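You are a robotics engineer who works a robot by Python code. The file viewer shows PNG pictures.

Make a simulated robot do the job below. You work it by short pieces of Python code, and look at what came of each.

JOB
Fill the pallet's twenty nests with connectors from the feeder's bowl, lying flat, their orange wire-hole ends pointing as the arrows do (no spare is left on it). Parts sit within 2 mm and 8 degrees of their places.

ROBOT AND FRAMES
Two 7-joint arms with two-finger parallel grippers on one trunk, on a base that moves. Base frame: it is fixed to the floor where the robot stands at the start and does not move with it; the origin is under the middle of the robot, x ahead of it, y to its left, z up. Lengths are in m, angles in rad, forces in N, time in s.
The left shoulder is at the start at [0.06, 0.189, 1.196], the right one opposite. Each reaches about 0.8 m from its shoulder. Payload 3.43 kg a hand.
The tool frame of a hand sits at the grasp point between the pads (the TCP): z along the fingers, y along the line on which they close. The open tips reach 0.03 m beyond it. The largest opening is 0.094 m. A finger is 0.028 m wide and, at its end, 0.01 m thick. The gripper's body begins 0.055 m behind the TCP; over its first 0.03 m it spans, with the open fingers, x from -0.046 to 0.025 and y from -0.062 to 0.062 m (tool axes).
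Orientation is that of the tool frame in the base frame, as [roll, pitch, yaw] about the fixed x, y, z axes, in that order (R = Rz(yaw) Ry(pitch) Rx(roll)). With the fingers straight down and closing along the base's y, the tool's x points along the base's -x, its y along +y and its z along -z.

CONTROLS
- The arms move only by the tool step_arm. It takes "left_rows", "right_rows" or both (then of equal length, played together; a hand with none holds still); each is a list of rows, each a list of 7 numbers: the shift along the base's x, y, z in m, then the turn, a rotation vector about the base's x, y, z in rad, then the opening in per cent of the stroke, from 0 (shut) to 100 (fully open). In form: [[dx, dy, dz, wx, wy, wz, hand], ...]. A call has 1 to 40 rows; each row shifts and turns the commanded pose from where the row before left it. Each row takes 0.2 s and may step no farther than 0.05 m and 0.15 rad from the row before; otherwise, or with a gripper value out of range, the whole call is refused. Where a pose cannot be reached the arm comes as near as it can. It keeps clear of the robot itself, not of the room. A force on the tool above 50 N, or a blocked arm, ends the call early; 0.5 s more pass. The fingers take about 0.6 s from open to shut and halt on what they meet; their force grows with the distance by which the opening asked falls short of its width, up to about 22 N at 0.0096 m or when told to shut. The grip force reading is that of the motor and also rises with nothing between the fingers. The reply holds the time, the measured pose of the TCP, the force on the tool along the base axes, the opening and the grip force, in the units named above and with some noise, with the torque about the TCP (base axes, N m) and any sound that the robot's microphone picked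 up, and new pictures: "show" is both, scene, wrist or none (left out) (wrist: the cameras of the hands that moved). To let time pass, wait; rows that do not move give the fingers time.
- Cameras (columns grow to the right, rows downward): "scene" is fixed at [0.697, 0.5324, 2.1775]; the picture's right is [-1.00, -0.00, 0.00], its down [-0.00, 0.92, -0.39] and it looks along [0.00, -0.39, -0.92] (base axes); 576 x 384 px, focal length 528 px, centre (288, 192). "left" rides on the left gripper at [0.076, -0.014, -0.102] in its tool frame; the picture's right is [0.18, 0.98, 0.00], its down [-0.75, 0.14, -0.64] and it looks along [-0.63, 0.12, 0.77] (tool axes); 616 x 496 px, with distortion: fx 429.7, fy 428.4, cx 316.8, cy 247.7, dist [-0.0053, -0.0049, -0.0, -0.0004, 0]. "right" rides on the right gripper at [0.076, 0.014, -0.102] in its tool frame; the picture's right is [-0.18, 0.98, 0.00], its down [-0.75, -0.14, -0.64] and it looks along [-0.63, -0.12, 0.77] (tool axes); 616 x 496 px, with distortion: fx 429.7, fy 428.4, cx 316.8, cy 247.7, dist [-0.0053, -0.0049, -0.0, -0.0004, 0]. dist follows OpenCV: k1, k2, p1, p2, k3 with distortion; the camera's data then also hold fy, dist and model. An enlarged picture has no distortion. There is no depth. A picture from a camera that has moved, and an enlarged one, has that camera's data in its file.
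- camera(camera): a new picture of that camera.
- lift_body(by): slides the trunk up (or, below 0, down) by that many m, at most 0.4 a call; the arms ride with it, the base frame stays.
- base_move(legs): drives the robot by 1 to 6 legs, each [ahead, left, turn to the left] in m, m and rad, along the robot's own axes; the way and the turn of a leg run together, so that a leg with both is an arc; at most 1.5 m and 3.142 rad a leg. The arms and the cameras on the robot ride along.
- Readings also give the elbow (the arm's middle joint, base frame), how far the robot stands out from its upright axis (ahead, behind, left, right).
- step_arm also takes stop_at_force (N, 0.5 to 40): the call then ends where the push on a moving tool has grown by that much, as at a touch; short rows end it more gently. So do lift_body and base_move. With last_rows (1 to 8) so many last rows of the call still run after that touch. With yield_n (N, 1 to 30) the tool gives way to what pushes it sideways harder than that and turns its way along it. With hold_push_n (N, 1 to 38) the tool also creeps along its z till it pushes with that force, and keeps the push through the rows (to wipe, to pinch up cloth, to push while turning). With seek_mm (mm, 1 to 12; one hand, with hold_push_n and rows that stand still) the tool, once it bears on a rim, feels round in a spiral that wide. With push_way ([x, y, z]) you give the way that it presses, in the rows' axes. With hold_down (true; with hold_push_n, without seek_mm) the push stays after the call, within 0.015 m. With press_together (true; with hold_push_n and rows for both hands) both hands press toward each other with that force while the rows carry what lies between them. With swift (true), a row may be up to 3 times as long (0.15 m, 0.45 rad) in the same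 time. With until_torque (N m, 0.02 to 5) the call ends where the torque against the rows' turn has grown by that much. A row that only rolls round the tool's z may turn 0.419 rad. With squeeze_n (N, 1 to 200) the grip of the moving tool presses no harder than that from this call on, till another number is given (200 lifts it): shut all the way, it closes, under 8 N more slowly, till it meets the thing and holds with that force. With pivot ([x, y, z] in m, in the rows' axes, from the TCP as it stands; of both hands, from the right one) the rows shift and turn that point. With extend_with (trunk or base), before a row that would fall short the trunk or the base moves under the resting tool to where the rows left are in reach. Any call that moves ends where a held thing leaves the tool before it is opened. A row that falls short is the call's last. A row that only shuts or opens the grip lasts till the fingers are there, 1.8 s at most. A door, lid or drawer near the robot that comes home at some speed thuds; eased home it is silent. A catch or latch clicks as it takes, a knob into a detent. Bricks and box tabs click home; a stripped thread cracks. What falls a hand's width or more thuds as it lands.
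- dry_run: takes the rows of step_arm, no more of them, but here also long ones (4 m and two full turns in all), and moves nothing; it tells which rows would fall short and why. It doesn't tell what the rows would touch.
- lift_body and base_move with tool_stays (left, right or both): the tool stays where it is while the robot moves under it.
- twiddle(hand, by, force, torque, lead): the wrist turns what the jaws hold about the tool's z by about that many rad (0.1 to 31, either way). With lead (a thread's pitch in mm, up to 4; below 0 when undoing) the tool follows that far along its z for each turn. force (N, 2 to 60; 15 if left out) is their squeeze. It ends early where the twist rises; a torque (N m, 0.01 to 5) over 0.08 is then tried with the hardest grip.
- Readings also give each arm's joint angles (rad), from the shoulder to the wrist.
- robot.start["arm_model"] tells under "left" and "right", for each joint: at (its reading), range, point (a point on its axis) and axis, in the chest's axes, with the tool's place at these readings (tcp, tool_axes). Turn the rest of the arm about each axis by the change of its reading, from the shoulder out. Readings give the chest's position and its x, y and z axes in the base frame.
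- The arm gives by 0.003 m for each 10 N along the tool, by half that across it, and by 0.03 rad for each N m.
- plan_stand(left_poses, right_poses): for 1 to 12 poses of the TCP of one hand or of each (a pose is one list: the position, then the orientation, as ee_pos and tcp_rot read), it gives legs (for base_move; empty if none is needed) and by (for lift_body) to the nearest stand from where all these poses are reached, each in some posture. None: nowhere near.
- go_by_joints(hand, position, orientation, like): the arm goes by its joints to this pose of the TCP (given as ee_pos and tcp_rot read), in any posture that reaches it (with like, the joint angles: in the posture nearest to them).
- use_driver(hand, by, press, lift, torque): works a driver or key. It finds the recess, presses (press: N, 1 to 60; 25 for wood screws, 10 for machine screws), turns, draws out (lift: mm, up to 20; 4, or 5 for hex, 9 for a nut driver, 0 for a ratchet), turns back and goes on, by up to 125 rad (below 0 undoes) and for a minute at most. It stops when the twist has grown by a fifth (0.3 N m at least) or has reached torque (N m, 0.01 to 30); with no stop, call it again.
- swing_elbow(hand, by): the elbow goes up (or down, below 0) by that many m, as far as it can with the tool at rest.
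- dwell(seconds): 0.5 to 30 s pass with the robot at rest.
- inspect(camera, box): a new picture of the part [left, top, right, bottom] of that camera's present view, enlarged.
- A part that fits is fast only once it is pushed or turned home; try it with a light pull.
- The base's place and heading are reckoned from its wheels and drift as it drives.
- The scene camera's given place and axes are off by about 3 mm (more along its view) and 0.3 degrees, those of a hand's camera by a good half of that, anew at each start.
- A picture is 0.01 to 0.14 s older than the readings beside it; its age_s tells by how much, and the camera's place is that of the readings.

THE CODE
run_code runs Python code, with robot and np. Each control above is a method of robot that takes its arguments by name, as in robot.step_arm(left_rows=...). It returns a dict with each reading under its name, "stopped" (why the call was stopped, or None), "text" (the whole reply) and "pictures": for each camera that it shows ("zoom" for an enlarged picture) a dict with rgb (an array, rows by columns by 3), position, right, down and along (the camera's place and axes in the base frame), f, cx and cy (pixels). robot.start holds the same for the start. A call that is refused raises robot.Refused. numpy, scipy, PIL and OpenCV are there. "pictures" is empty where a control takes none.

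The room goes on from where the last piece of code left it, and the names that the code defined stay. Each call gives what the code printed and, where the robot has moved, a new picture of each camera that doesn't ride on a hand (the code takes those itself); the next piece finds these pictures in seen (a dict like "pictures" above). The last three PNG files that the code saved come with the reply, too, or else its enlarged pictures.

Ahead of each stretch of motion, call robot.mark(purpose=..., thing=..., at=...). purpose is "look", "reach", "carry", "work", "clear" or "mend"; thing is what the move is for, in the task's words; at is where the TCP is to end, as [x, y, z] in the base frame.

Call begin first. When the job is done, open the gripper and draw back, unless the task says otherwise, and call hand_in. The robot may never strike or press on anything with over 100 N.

Request:
begin()

```text
The code runs in /workdir/runs/start0.
t: 0.0
left_ee_pos: [0.3675, 0.1891, 1.1681]
left_tcp_rot: [3.141, 0.0, 3.141]
left_wrist_force: [-0.2, 0.0, 0.1]
left_ft_torque: [-0.05, 0.02, 0.02]
left_finger_gap: 0.0942
left_grasp_force: 0.1
left_joint angles: [0.002, 0.005, 0.197, 1.99, 0.0, 0.948, -0.002]
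left_elbow: [0.1246, 0.1886, 1.5018]
right_ee_pos: [0.3371, -0.093, 1.1804]
right_tcp_rot: [3.141, 0.001, 3.141]
right_wrist_force: [-0.1, -0.1, -0.3]
right_ft_torque: [0.01, -0.01, -0.02]
right_finger_gap: 0.0942
right_grasp_force: 0.1
right_joint angles: [-0.332, 0.061, -0.021, 2.142, 0.0, 0.96, 0.332]
right_elbow: [0.1064, -0.1718, 1.5155]
trunk travel left (down, up): [-0.768, 0.222]
robot x, y, heading: [0.0005, 0.0011, 0.002]
stands out: [0.414, 0.23, 0.255, 0.272]
chest position: [0.0011, 0.0005, 1.1965]
chest axes: [[1.0, 0.0, -0.0008], [0.0, 1.0, -0.0002], [0.0008, 0.0002, 1.0]]
at 0 s; pictures: scene
```

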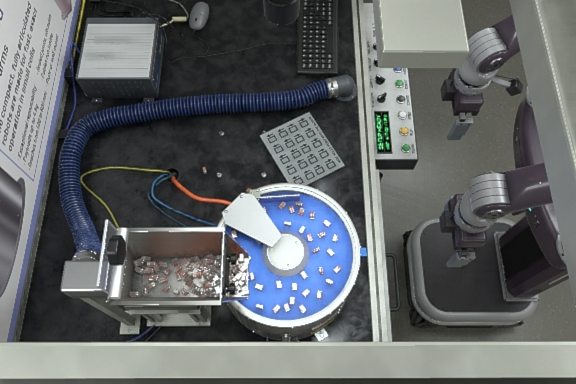

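```python
import numpy as np, cv2
from PIL import Image
print(robot.start.keys())
print(robot.start['text'])
print(robot.start['arm_model'])
s=robot.start['pictures']['scene']
print({k:v for k,v in s.items() if k!='rgb'})
Image.fromarray(s['rgb']).resize((1728,1152),Image.LANCZOS).save('s0.png')
r=robot.inspect(camera='scene',box=[250,100,358,196]); z1=r['pictures']['zoom']; print(r['text'], z1['rgb'].shape,{k:v for k,v in z1.items() if k!='rgb'})
Image.fromarray(z1['rgb']).save('z1.png')
r=robot.inspect(camera='scene',box=[215,180,375,340]); z2=r['pictures']['zoom']
Image.fromarray(z2['rgb']).save('z2.png')
```

```text
dict_keys(['stopped', 'text', 't', 'left_ee_pos', 'left_tcp_rot', 'left_wrist_force', 'left_ft_torque', 'left_finger_gap', 'left_grasp_force', 'left_joint angles', 'left_elbow', 'right_ee_pos', 'right_tcp_rot', 'right_wrist_force', 'right_ft_torque', 'right_finger_gap', 'right_grasp_force', 'right_joint angles', 'right_elbow', 'trunk travel left (down, up)', 'robot x, y, heading', 'stands out', 'chest position', 'chest axes', 'pictures', 'arm_model'])
t: 0.0
left_ee_pos: [0.3675, 0.1891, 1.1681]
left_tcp_rot: [3.141, 0.0, 3.141]
left_wrist_force: [-0.2, 0.0, 0.1]
left_ft_torque: [-0.05, 0.02, 0.02]
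left_finger_gap: 0.0942
left_grasp_force: 0.1
left_joint angles: [0.002, 0.005, 0.197, 1.99, 0.0, 0.948, -0.002]
left_elbow: [0.1246, 0.1886, 1.5018]
right_ee_pos: [0.3371, -0.093, 1.1804]
right_tcp_rot: [3.141, 0.001, 3.141]
right_wrist_force: [-0.1, -0.1, -0.3]
right_ft_torque: [0.01, -0.01, -0.02]
right_finger_gap: 0.0942
right_grasp_force: 0.1
right_joint angles: [-0.332, 0.061, -0.021, 2.142, 0.0, 0.96, 0.332]
right_elbow: [0.1064, -0.1718, 1.5155]
trunk travel left (down, up): [-0.768, 0.222]
robot x, y, heading: [0.0005, 0.0011, 0.002]
stands out: [0.414, 0.23, 0.255, 0.272]
chest position: [0.0011, 0.0005, 1.1965]
chest axes: [[1.0, 0.0, -0.0008], [0.0, 1.0, -0.0002], [0.0008, 0.0002, 1.0]]
{'left': {'at': [0.00157, 0.00541, 0.19792, 1.98968, 0.0007, 0.94771, -0.00209], 'range': [[-2.25147, 2.25147], [-0.31416, 2.70526], [-0.45379, 1.65806], [0.03491, 2.56563], [-2.86234, 2.86234], [-2.00713, 0.95993], [-3.00197, 3.00197]], 'point': [[0.0591, 0.1886, -0.0995], [0.059, 0.1886, 0.0005], [0.0598, 0.1885, 0.1592], [0.1257, 0.1886, 0.3078], [0.2162, 0.1888, 0.2856], [0.3658, 0.189, 0.1785], [0.3659, 0.189, 0.1085]], 'axis': [[-0.0008, -0.0002, 1.0], [-0.0016, 1.0, 0.0002], [-0.0016, 1.0, 0.0002], [-0.0016, 1.0, 0.0002], [-0.813, -0.0014, 0.5822], [-0.0019, 1.0, -0.0003], [-0.0017, 0.0003, 1.0]], 'slides': [False, False, False, False, False, False, False], 'tcp': [0.3661, 0.189, -0.0265], 'tool_axes': [[-1.0, 0.0002, -0.0017], [0.0002, 1.0, -0.0003], [0.0017, -0.0003, -1.0]]}, 'right': {'at': [-0.33091, 0.06056, -0.02094, 2.14169, 0.0, 0.95993, 0.33074], 'range': [[-2.25147, 2.25147], [-0.31416, 2.70526], [-0.45379, 1.65806], [0.03491, 2.56563], [-2.86234, 2.86234], [-2.00713, 0.95993], [-3.00197, 3.00197]], 'point': [[0.0591, -0.1891, -0.0996], [0.059, -0.1891, 0.0004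], [0.068, -0.186, 0.1589], [0.1066, -0.1727, 0.3162], [0.1925, -0.1432, 0.295], [0.3351, -0.0942, 0.1897], [0.3351, -0.0942, 0.1197]], 'axis': [[0.0008, 0.0002, -1.0], [-0.3249, 0.9458, -0.0001], [-0.3249, 0.9458, -0.0001], [-0.3249, 0.9458, -0.0001], [0.7753, 0.2663, -0.5727], [-0.3249, 0.9457, -0.0001], [0.001, 0.0002, -1.0]], 'slides': [False, False, False, False, False, False, False], 'tcp': [0.3353, -0.0942, -0.0153], 'tool_axes': [[-1.0, -0.0001, -0.001], [-0.0001, 1.0, 0.0002], [0.001, 0.0002, -1.0]]}}
{'position': array([0.697 , 0.5324, 2.1775]), 'right': array([-1.    , -0.0017,  0.    ]), 'down': array([-0.0016,  0.919 , -0.3941]), 'along': array([ 7.000e-04, -3.941e-01, -9.190e-01]), 'f': 527.5, 'cx': 288.0, 'cy': 192.0, 'age_s': 0.091}
4.00 times; it has an f, cx and cy of its own (384, 576, 3) {'position': array([0.697 , 0.5324, 2.1775]), 'right': array([-1.    , -0.0017,  0.    ]), 'down': array([-0.0016,  0.919 , -0.3941]), 'along': array([ 7.000e-04, -3.941e-01, -9.190e-01]), 'f': 2110.1, 'cx': 224.0, 'cy': 368.0, 'age_s': 0.091}
at 0 s; pictures: s0.png, z1.png, z2.png
```

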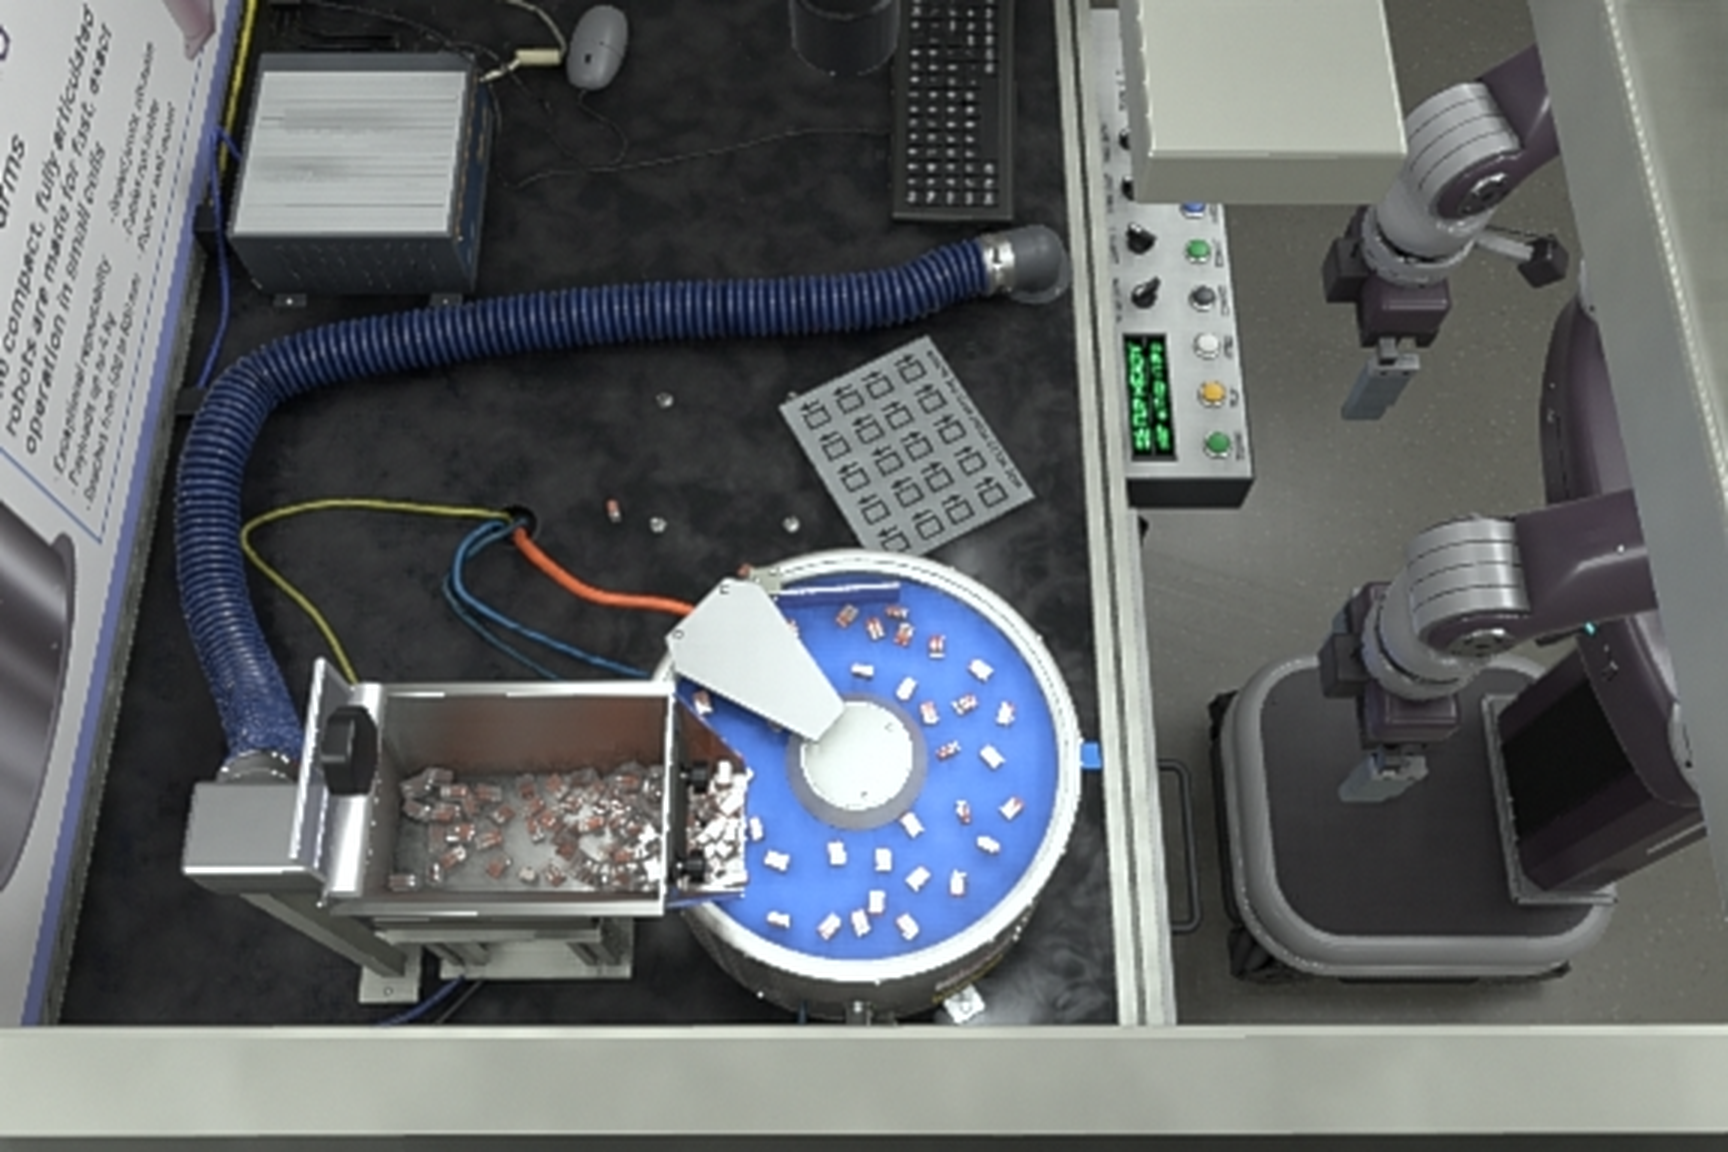

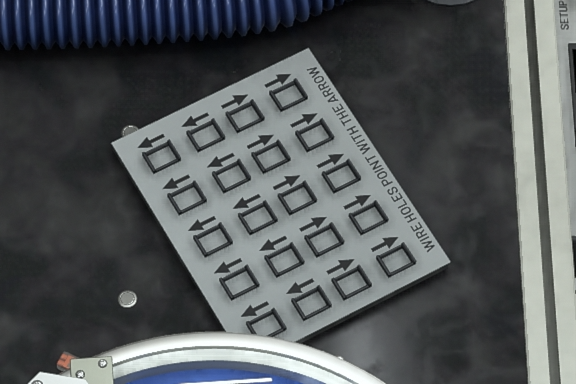

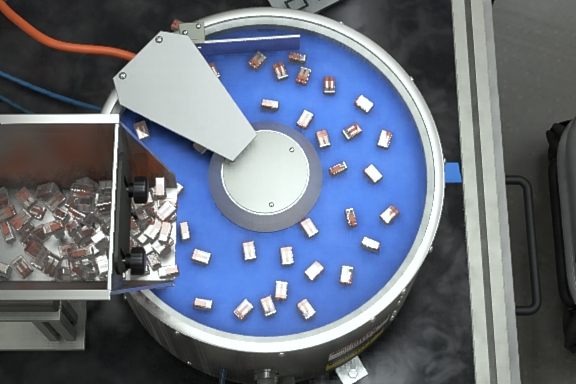

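```python
def mosaic(cam,x0,y0,nx,ny,W=96,H=64):
    rows=[]
    for j in range(ny):
        row=[]
        for i in range(nx):
            r=robot.inspect(camera=cam,box=[x0+i*W,y0+j*H,x0+(i+1)*W,y0+(j+1)*H]); z=r['pictures']['zoom']
            if i==0 and j==0: c={k:v for k,v in z.items() if k!='rgb'}
            row.append(z['rgb'])
        rows.append(np.hstack(row))
    c['rgb']=np.vstack(rows)
    return c
mb=mosaic('scene',200,168,2,3); print({k:v for k,v in mb.items() if k!='rgb'},mb['rgb'].shape)
Image.fromarray(mb['rgb']).resize((1728,1728),Image.LANCZOS).save('mb.png')
mp=mosaic('scene',256,84,1,2);print({k:v for k,v in mp.items() if k!='rgb'})
Image.fromarray(mp['rgb']).resize((1152,1536),Image.LANCZOS).save('mp.png')
```

```text
{'position': array([0.697 , 0.5324, 2.1775]), 'right': array([-1.    , -0.0017,  0.    ]), 'down': array([-0.0016,  0.919 , -0.3941]), 'along': array([ 7.000e-04, -3.941e-01, -9.190e-01]), 'f': 3165.1, 'cx': 528.0, 'cy': 144.0, 'age_s': 0.091} (1152, 1152, 3)
{'position': array([0.697 , 0.5324, 2.1775]), 'right': array([-1.    , -0.0017,  0.    ]), 'down': array([-0.0016,  0.919 , -0.3941]), 'along': array([ 7.000e-04, -3.941e-01, -9.190e-01]), 'f': 3165.1, 'cx': 192.0, 'cy': 648.0, 'age_s': 0.091}
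at 0 s; pictures: mb.png, mp.png
```

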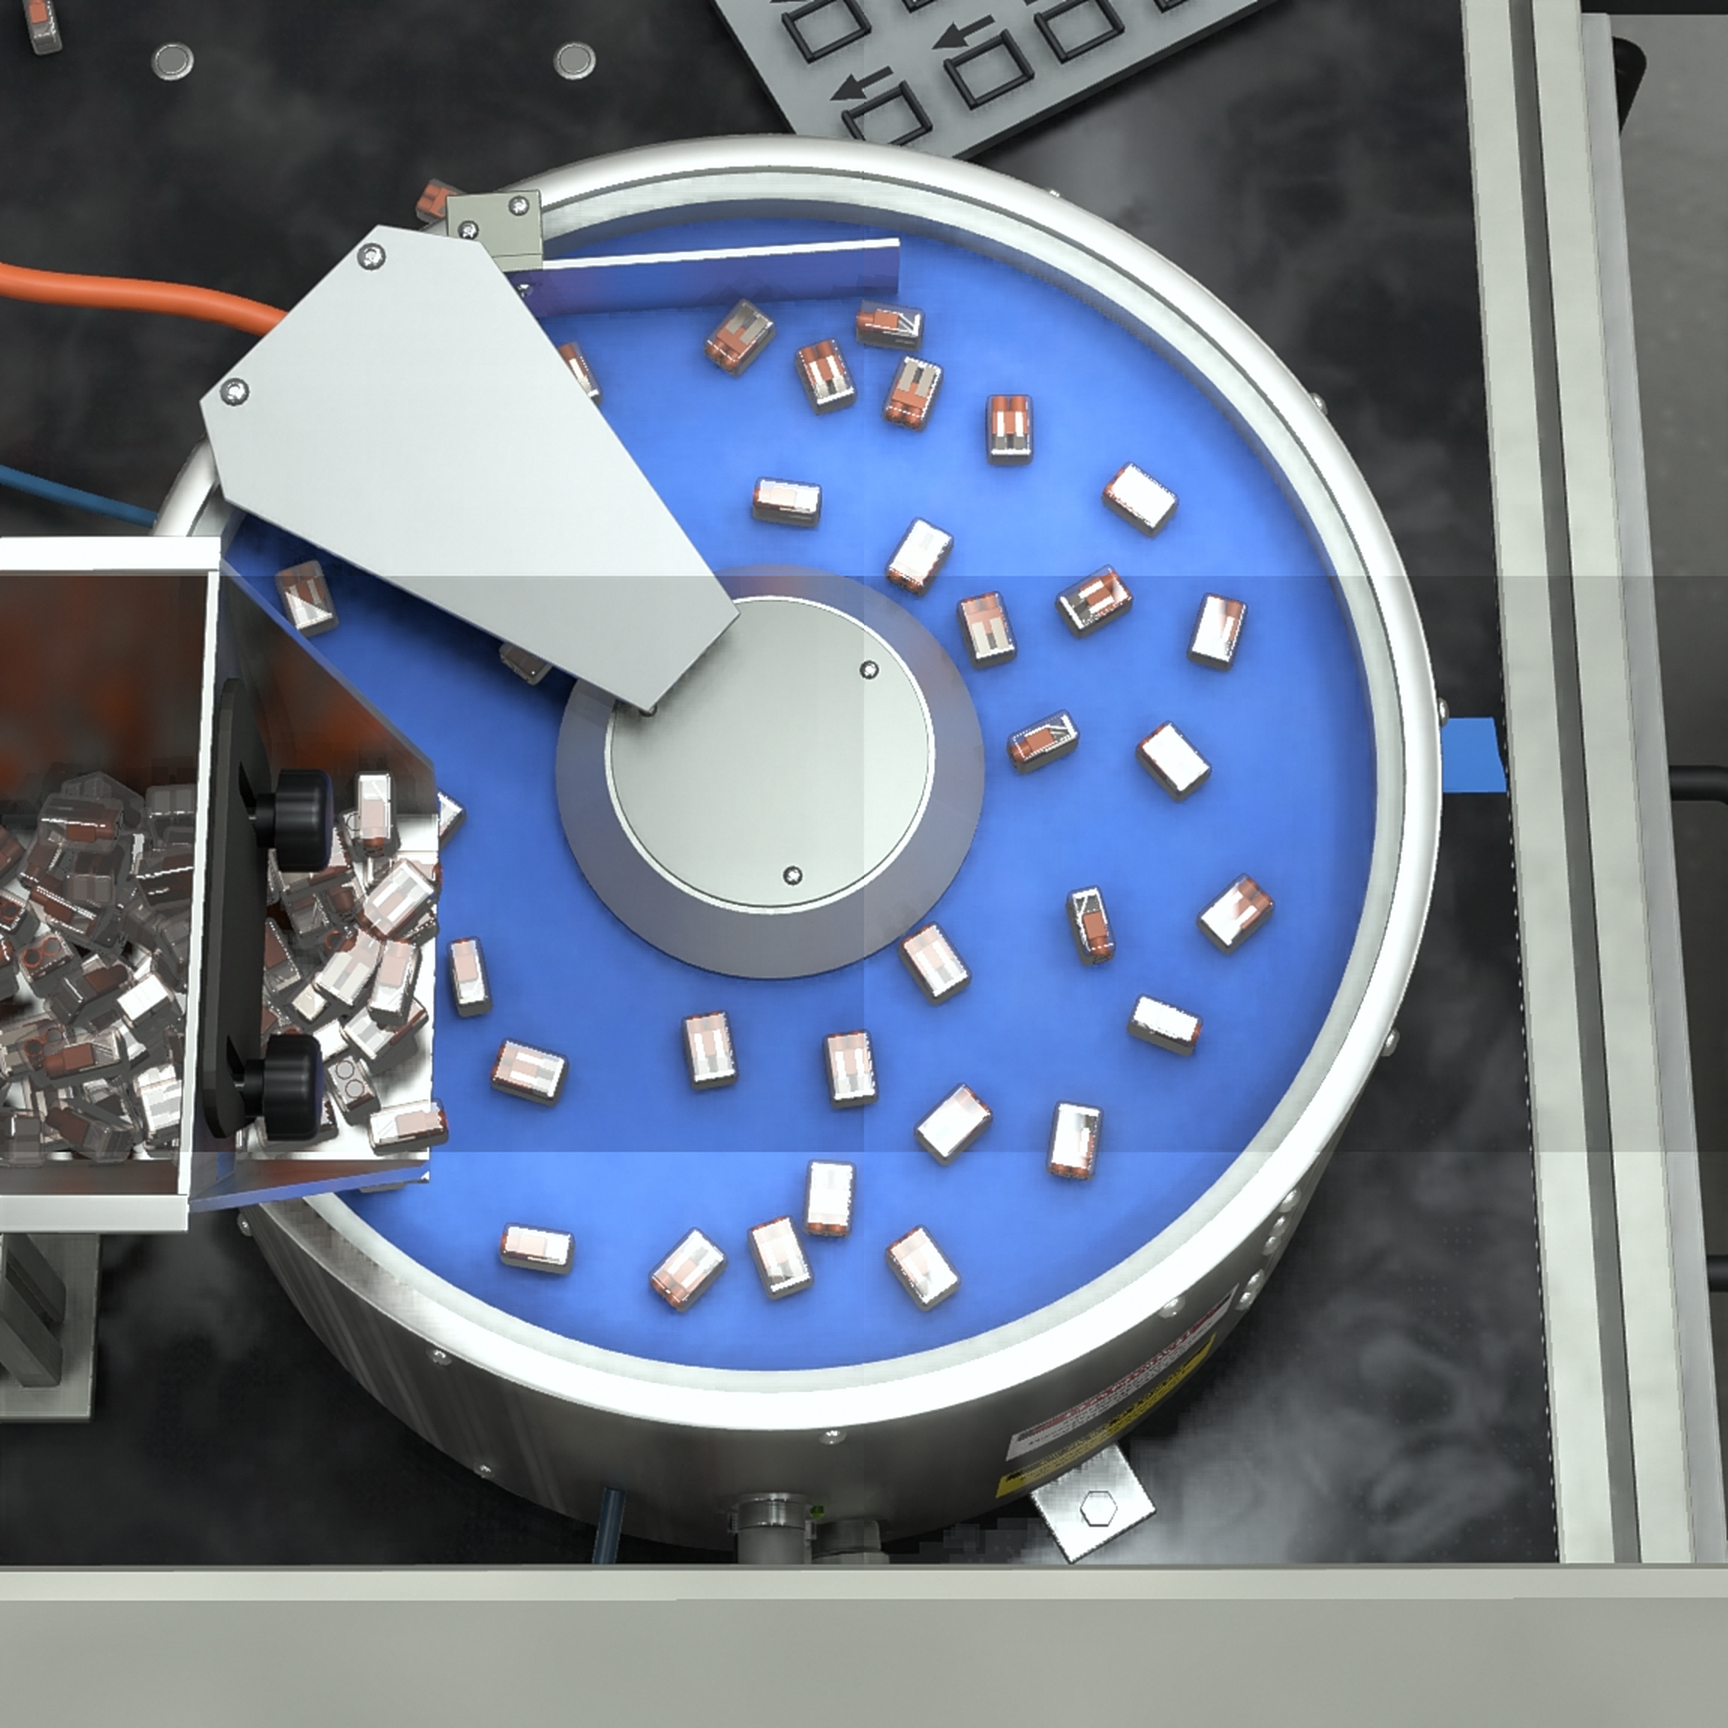

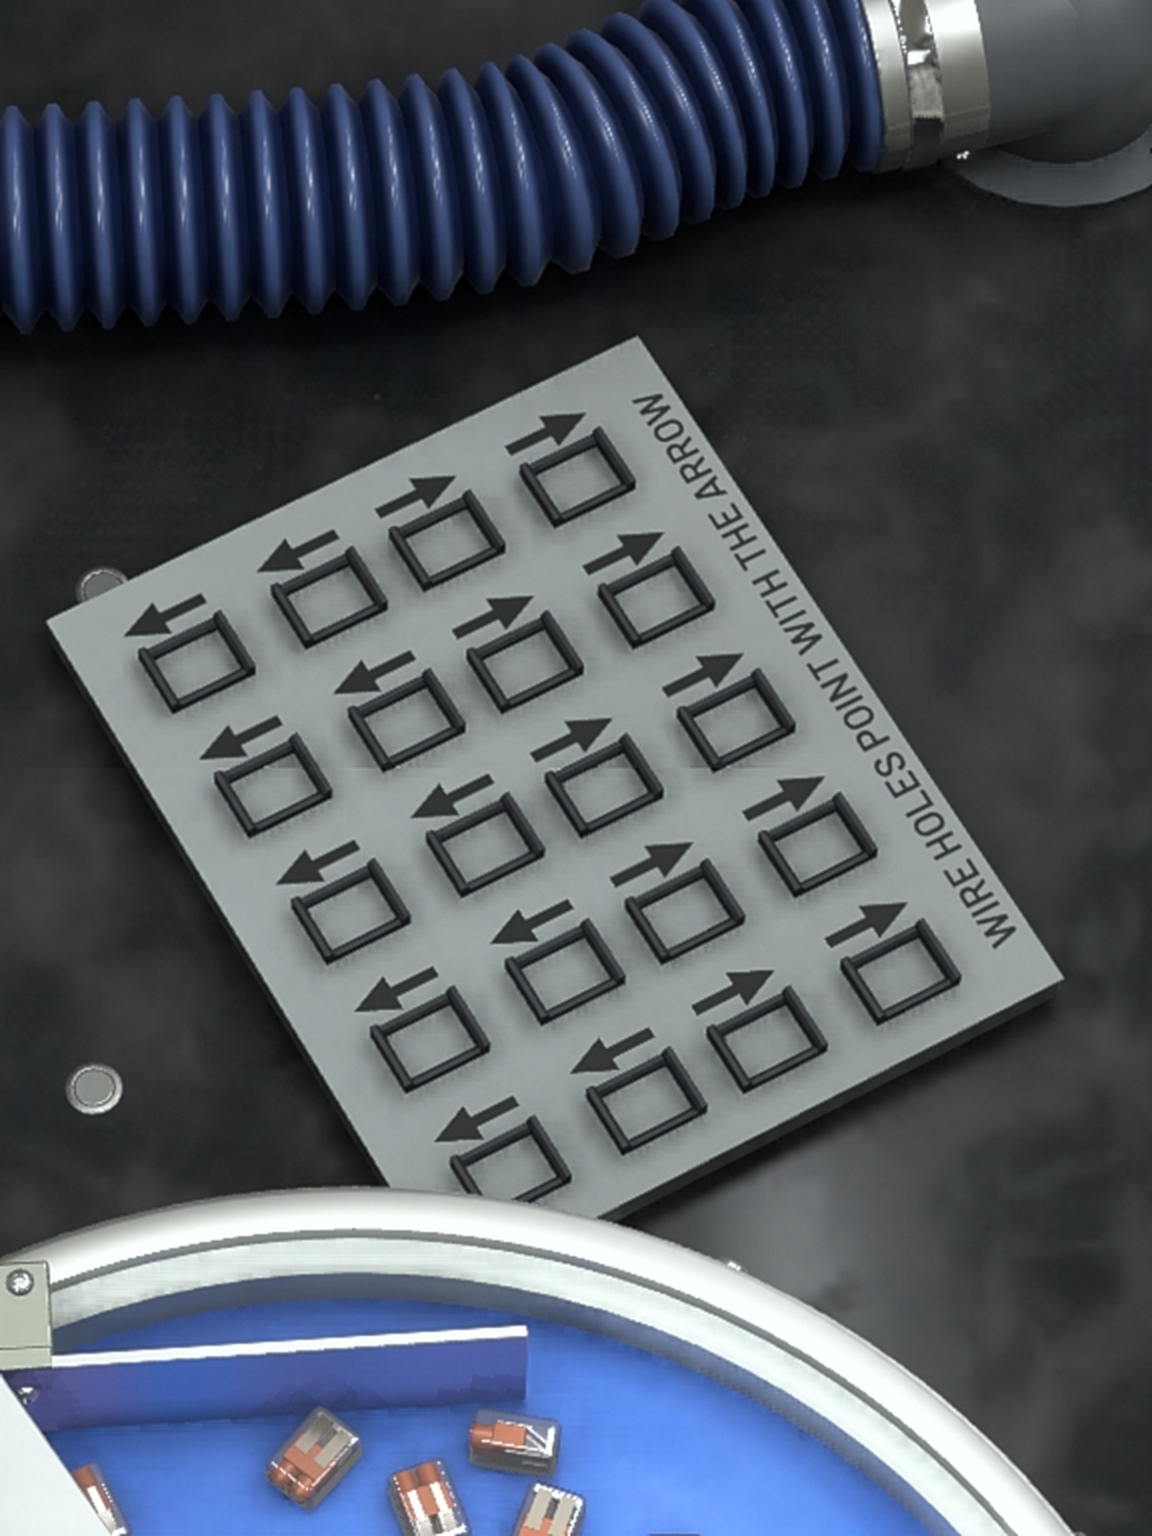

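```python
rl=robot.camera(camera='left'); L0=rl['pictures']['left']; print(rl['text']); print({k:v for k,v in L0.items() if k!='rgb'})
rr=robot.camera(camera='right'); R0=rr['pictures']['right']; print({k:v for k,v in R0.items() if k!='rgb'})
Image.fromarray(L0['rgb']).resize((1232,992),Image.LANCZOS).save('l0.png')
Image.fromarray(R0['rgb']).resize((1232,992),Image.LANCZOS).save('r0.png')
m=mosaic('scene',350,52,1,2); Image.fromarray(np.rot90(m['rgb'],-1)).resize((1536,1152)).save('panel.png')
```

```text
taken
{'position': array([0.2905, 0.1745, 1.2721]), 'right': array([-1.837e-01,  9.830e-01, -4.000e-04]), 'down': array([0.7544, 0.1412, 0.641 ]), 'along': array([ 0.6302,  0.1174, -0.7675]), 'f': 429.7, 'cx': 316.8, 'cy': 247.7, 'fy': 428.4, 'dist': array([-0.0053, -0.0049, -0.    , -0.0004,  0.    ]), 'model': 'radial', 'age_s': 0.03}
{'position': array([ 0.2623, -0.0802,  1.2822]), 'right': array([ 1.858e-01,  9.826e-01, -3.000e-04]), 'down': array([ 0.7531, -0.1421,  0.6424]), 'along': array([ 0.6311, -0.1196, -0.7665]), 'f': 429.7, 'cx': 316.8, 'cy': 247.7, 'fy': 428.4, 'dist': array([-0.0053, -0.0049, -0.    , -0.0004,  0.    ]), 'model': 'radial', 'age_s': 0.025}
at 0 s; pictures: l0.png, r0.png, panel.png
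```

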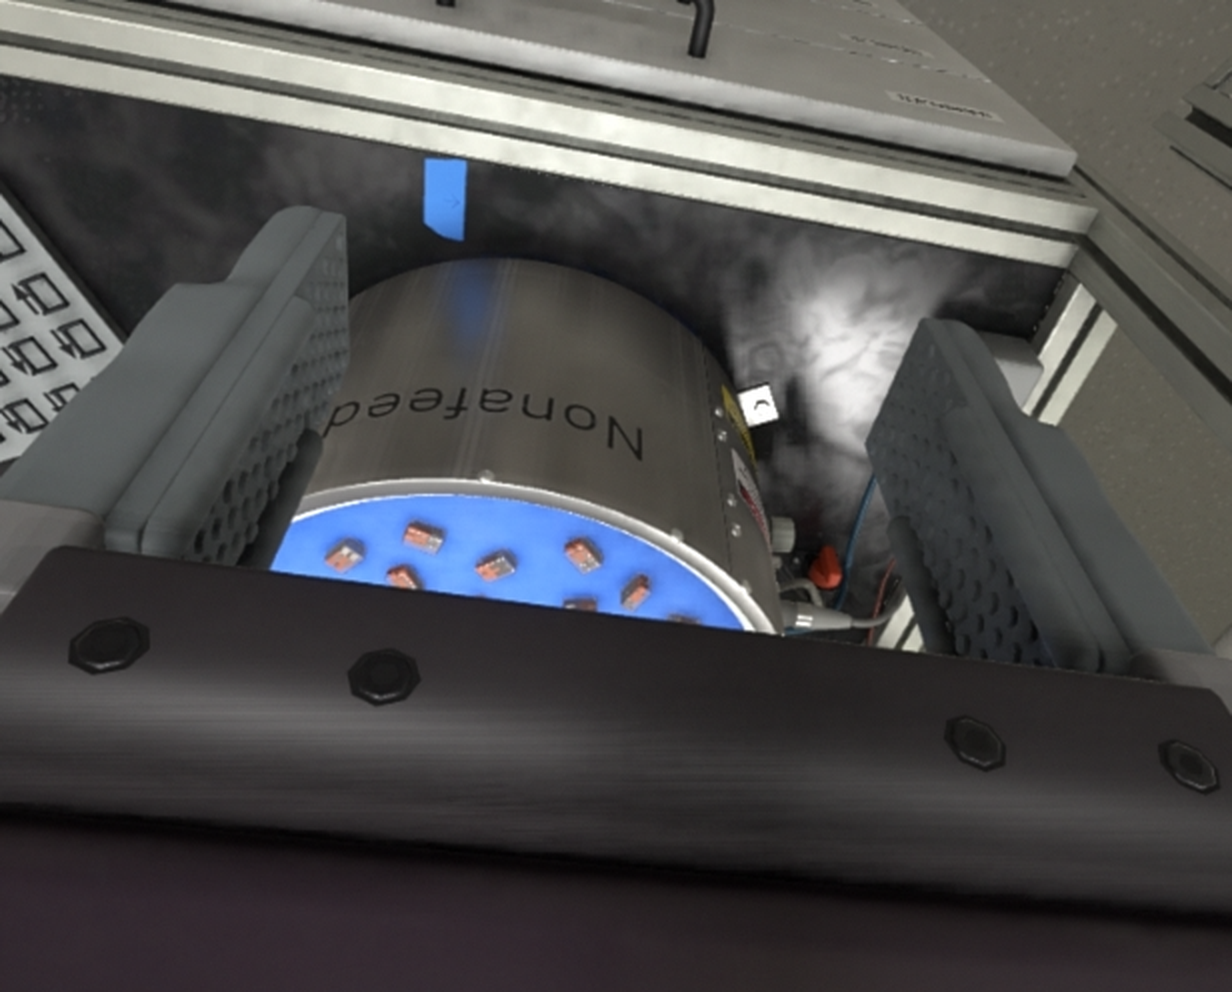

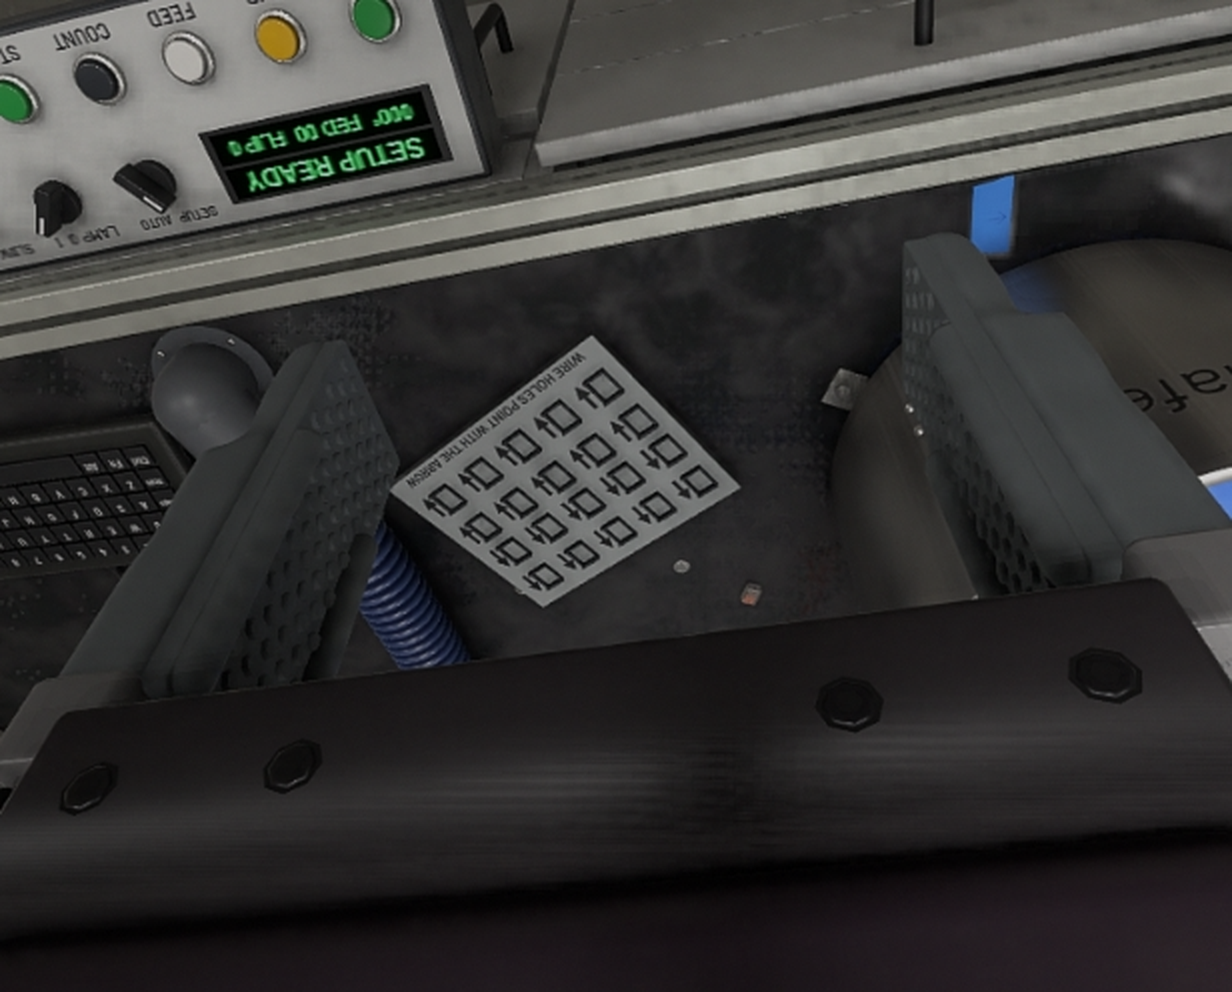

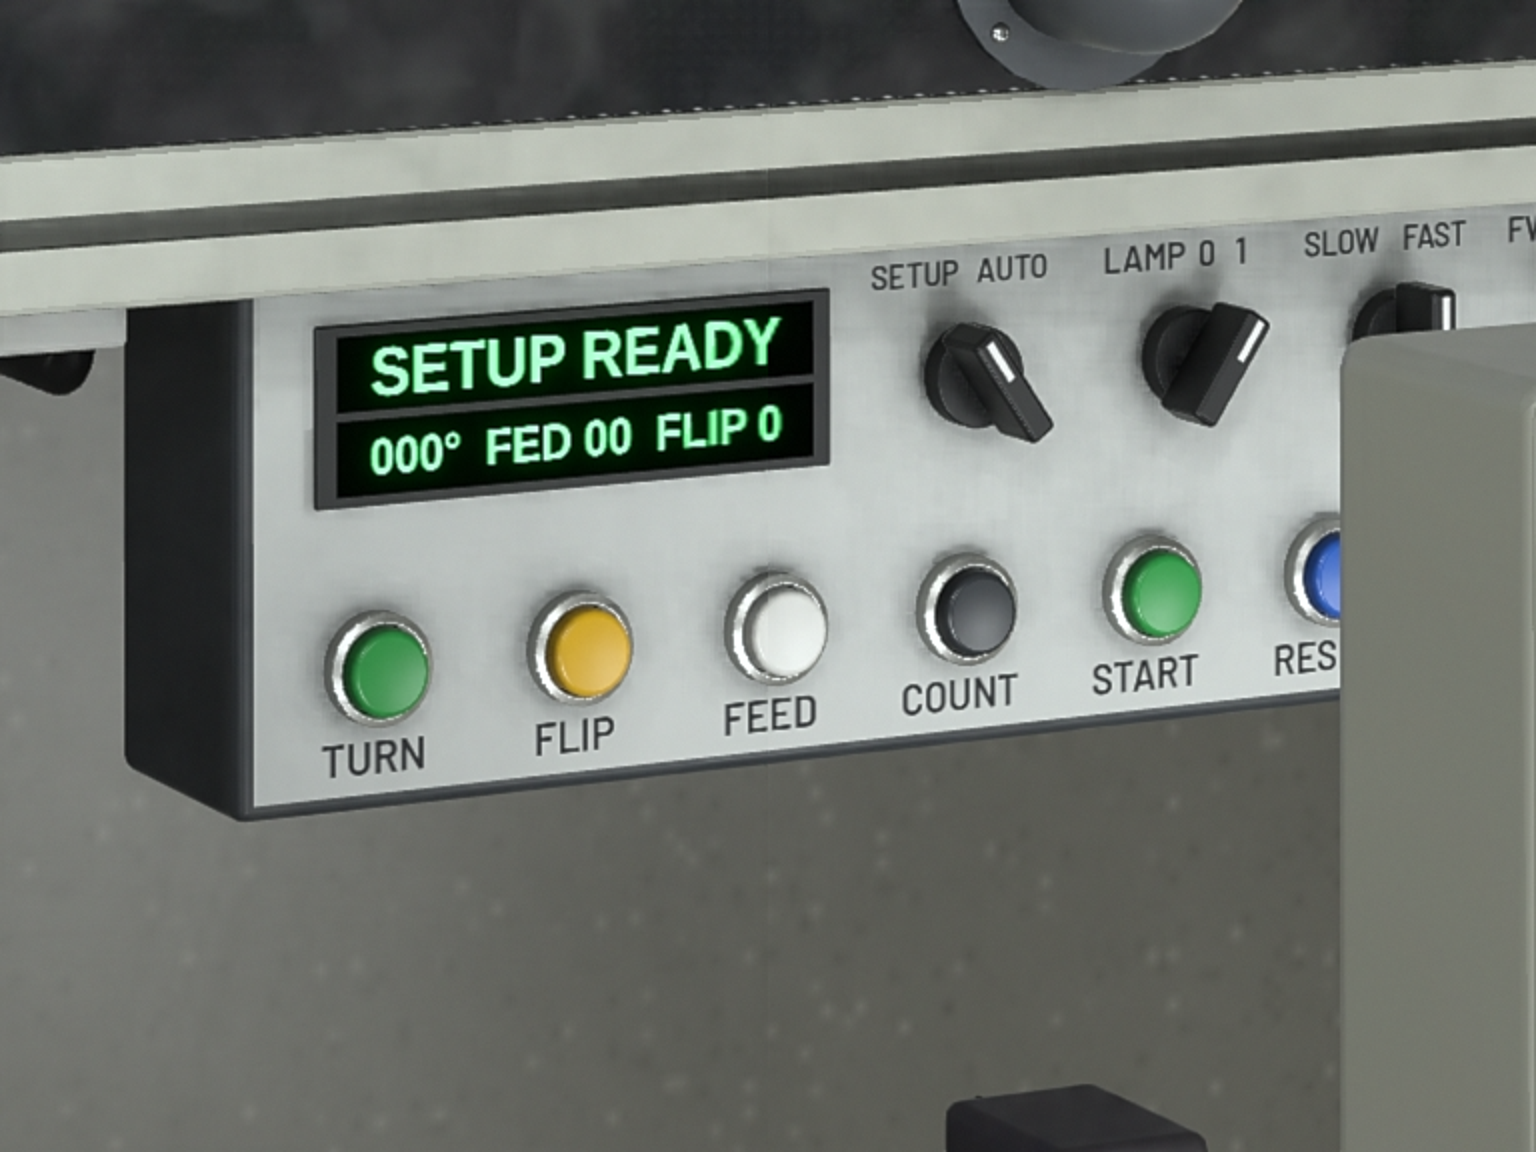

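```python
def meta(p): return {k:v for k,v in p.items() if k!='rgb'}
def zoom(cam,box):
    r=robot.inspect(camera=cam,box=list(box)); return r['pictures']['zoom']
zr=zoom('right',[185,150,385,311]); print(meta(zr),zr['rgb'].shape)
zl=zoom('left',[140,200,340,361]); print(meta(zl),zl['rgb'].shape)
def save(p,name,s=2):
    a=p['rgb'] if isinstance(p,dict) else p
    Image.fromarray(a).resize((int(a.shape[1]*s),int(a.shape[0]*s)),Image.LANCZOS).save(name)
save(zr,'zr.png');save(zl,'zl.png')
```

```text
{'position': array([ 0.2623, -0.0802,  1.2822]), 'right': array([ 1.858e-01,  9.826e-01, -3.000e-04]), 'down': array([ 0.7531, -0.1421,  0.6424]), 'along': array([ 0.6311, -0.1196, -0.7665]), 'f': 1323.2, 'cx': 405.8, 'cy': 303.3, 'age_s': 0.025} (500, 616, 3)
{'position': array([0.2905, 0.1745, 1.2721]), 'right': array([-1.837e-01,  9.830e-01, -4.000e-04]), 'down': array([0.7544, 0.1412, 0.641 ]), 'along': array([ 0.6302,  0.1174, -0.7675]), 'f': 1322.1, 'cx': 544.4, 'cy': 148.8, 'age_s': 0.03} (500, 616, 3)
at 0 s; pictures: zr.png, zl.png
```

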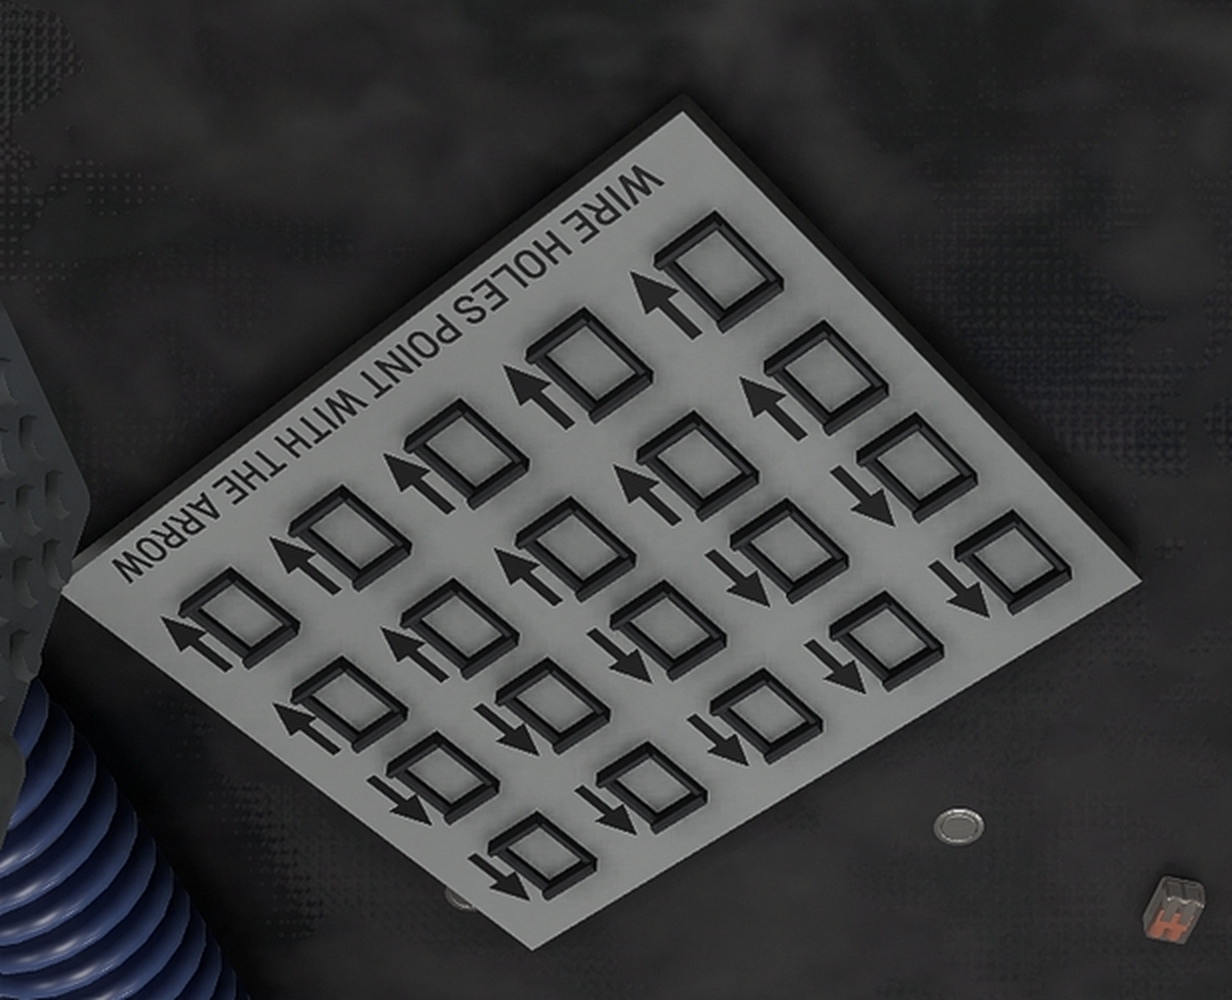

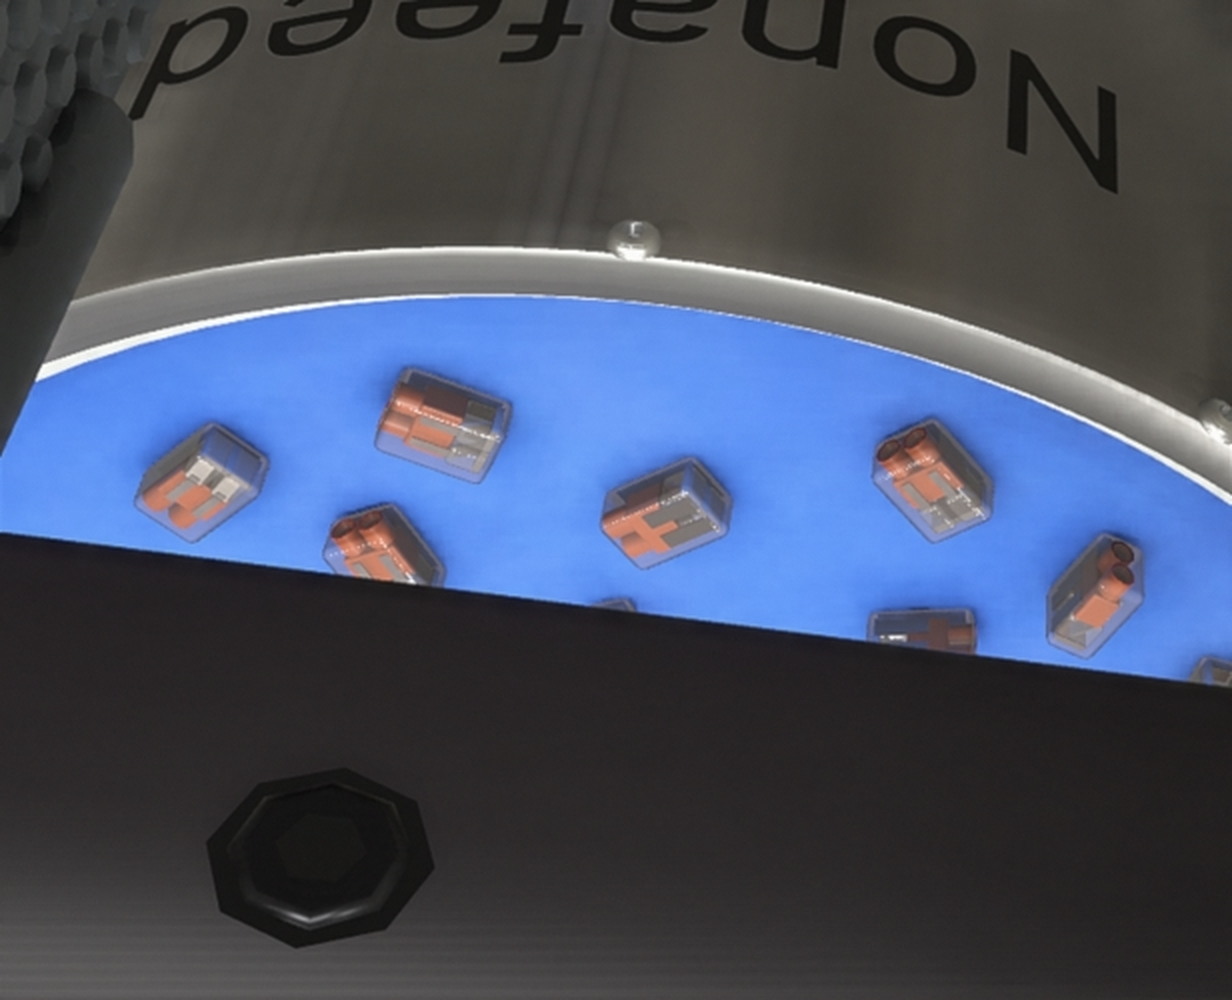

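```python
def ray(p,u,v):
    d=p['along']+p['right']*(u-p['cx'])/p['f']+p['down']*(v-p['cy'])/p.get('fy',p['f'])
    return p['position'],d/np.linalg.norm(d)
def onz(p,u,v,z):
    o,d=ray(p,u,v); return o+d*(z-o[2])/d[2]
def proj(p,P):
    P=np.asarray(P,float); d=P-p['position']
    M=np.linalg.inv(np.array([p['right'],p['down'],p['along']]).T)
    c=d@M.T
    return np.stack([p['cx']+p['f']*c[...,0]/c[...,2],p['cy']+p.get('fy',p['f'])*c[...,1]/c[...,2]],-1)
def tri(*rays):
    A=np.zeros((3,3));b=np.zeros(3)
    for o,d in rays:
        M=np.eye(3)-np.outer(d,d);A+=M;b+=M@o
    P=np.linalg.solve(A,b)
    return P,[round(1000*np.linalg.norm((np.eye(3)-np.outer(d,d))@(P-o)),2) for o,d in rays]
np.set_printoptions(precision=4,suppress=True,linewidth=160)
for a,b in [((1064,978),(683,111)),((638,336),(61,593)),((47,622),(531,950)),((94,1088),(958,826))]:
    print(tri(ray(mp,a[0]/2,a[1]/2),ray(zr,b[0]/2,b[1]/2)))
print(onz(zr,1142/2,580/2,0.76))
for a,b in [((1140,499),(202,482)),((1217,632),(445,425)),((1173,760),(667,513)),((1236,913),(933,480)),((1165,1024),(1095,596)),((1443,712),(634,240))]:
    print(tri(ray(mb,a[0]/1.5,a[1]/1.5),ray(zl,b[0]/2,b[1]/2)))
```

```text
(array([ 0.5327, -0.1565,  0.7793]), [np.float64(3.97), np.float64(3.97)])
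(array([ 0.6336, -0.3356,  0.7834]), [np.float64(2.0), np.float64(2.0)])
(array([ 0.784 , -0.256 ,  0.7777]), [np.float64(2.99), np.float64(2.99)])
(array([ 0.7709, -0.133 ,  0.7642]), [np.float64(3.52), np.float64(3.52)])
[ 0.6992 -0.0772  0.76  ]
(array([0.6038, 0.0926, 0.9666]), [np.float64(3.51), np.float64(3.51)])
(array([0.5844, 0.1302, 0.9661]), [np.float64(3.53), np.float64(3.53)])
(array([0.5975, 0.1658, 0.9659]), [np.float64(3.44), np.float64(3.44)])
(array([0.5826, 0.2071, 0.9653]), [np.float64(3.57), np.float64(3.57)])
(array([0.6023, 0.2371, 0.967 ]), [np.float64(3.5), np.float64(3.5)])
(array([0.5278, 0.1576, 0.9829]), [np.float64(3.55), np.float64(3.55)])
at 0 s; pictures: none, as the robot has not moved
```

```python
m1=mosaic('scene',384,0,2,3); save(m1,'m1.png',1.3)
m2=mosaic('scene',368,160,2,3); save(m2,'m2.png',1.3)
print(meta(m1),meta(m2))
```

```text
{'position': array([0.697 , 0.5324, 2.1775]), 'right': array([-1.    , -0.0017,  0.    ]), 'down': array([-0.0016,  0.919 , -0.3941]), 'along': array([ 0.0007, -0.3941, -0.919 ]), 'f': 3165.1, 'cx': -576.0, 'cy': 1152.0, 'age_s': 0.091} {'position': array([0.697 , 0.5324, 2.1775]), 'right': array([-1.    , -0.0017,  0.    ]), 'down': array([-0.0016,  0.919 , -0.3941]), 'along': array([ 0.0007, -0.3941, -0.919 ]), 'f': 3165.1, 'cx': -480.0, 'cy': 192.0, 'age_s': 0.091}
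at 0 s; pictures: m1.png, m2.png
```

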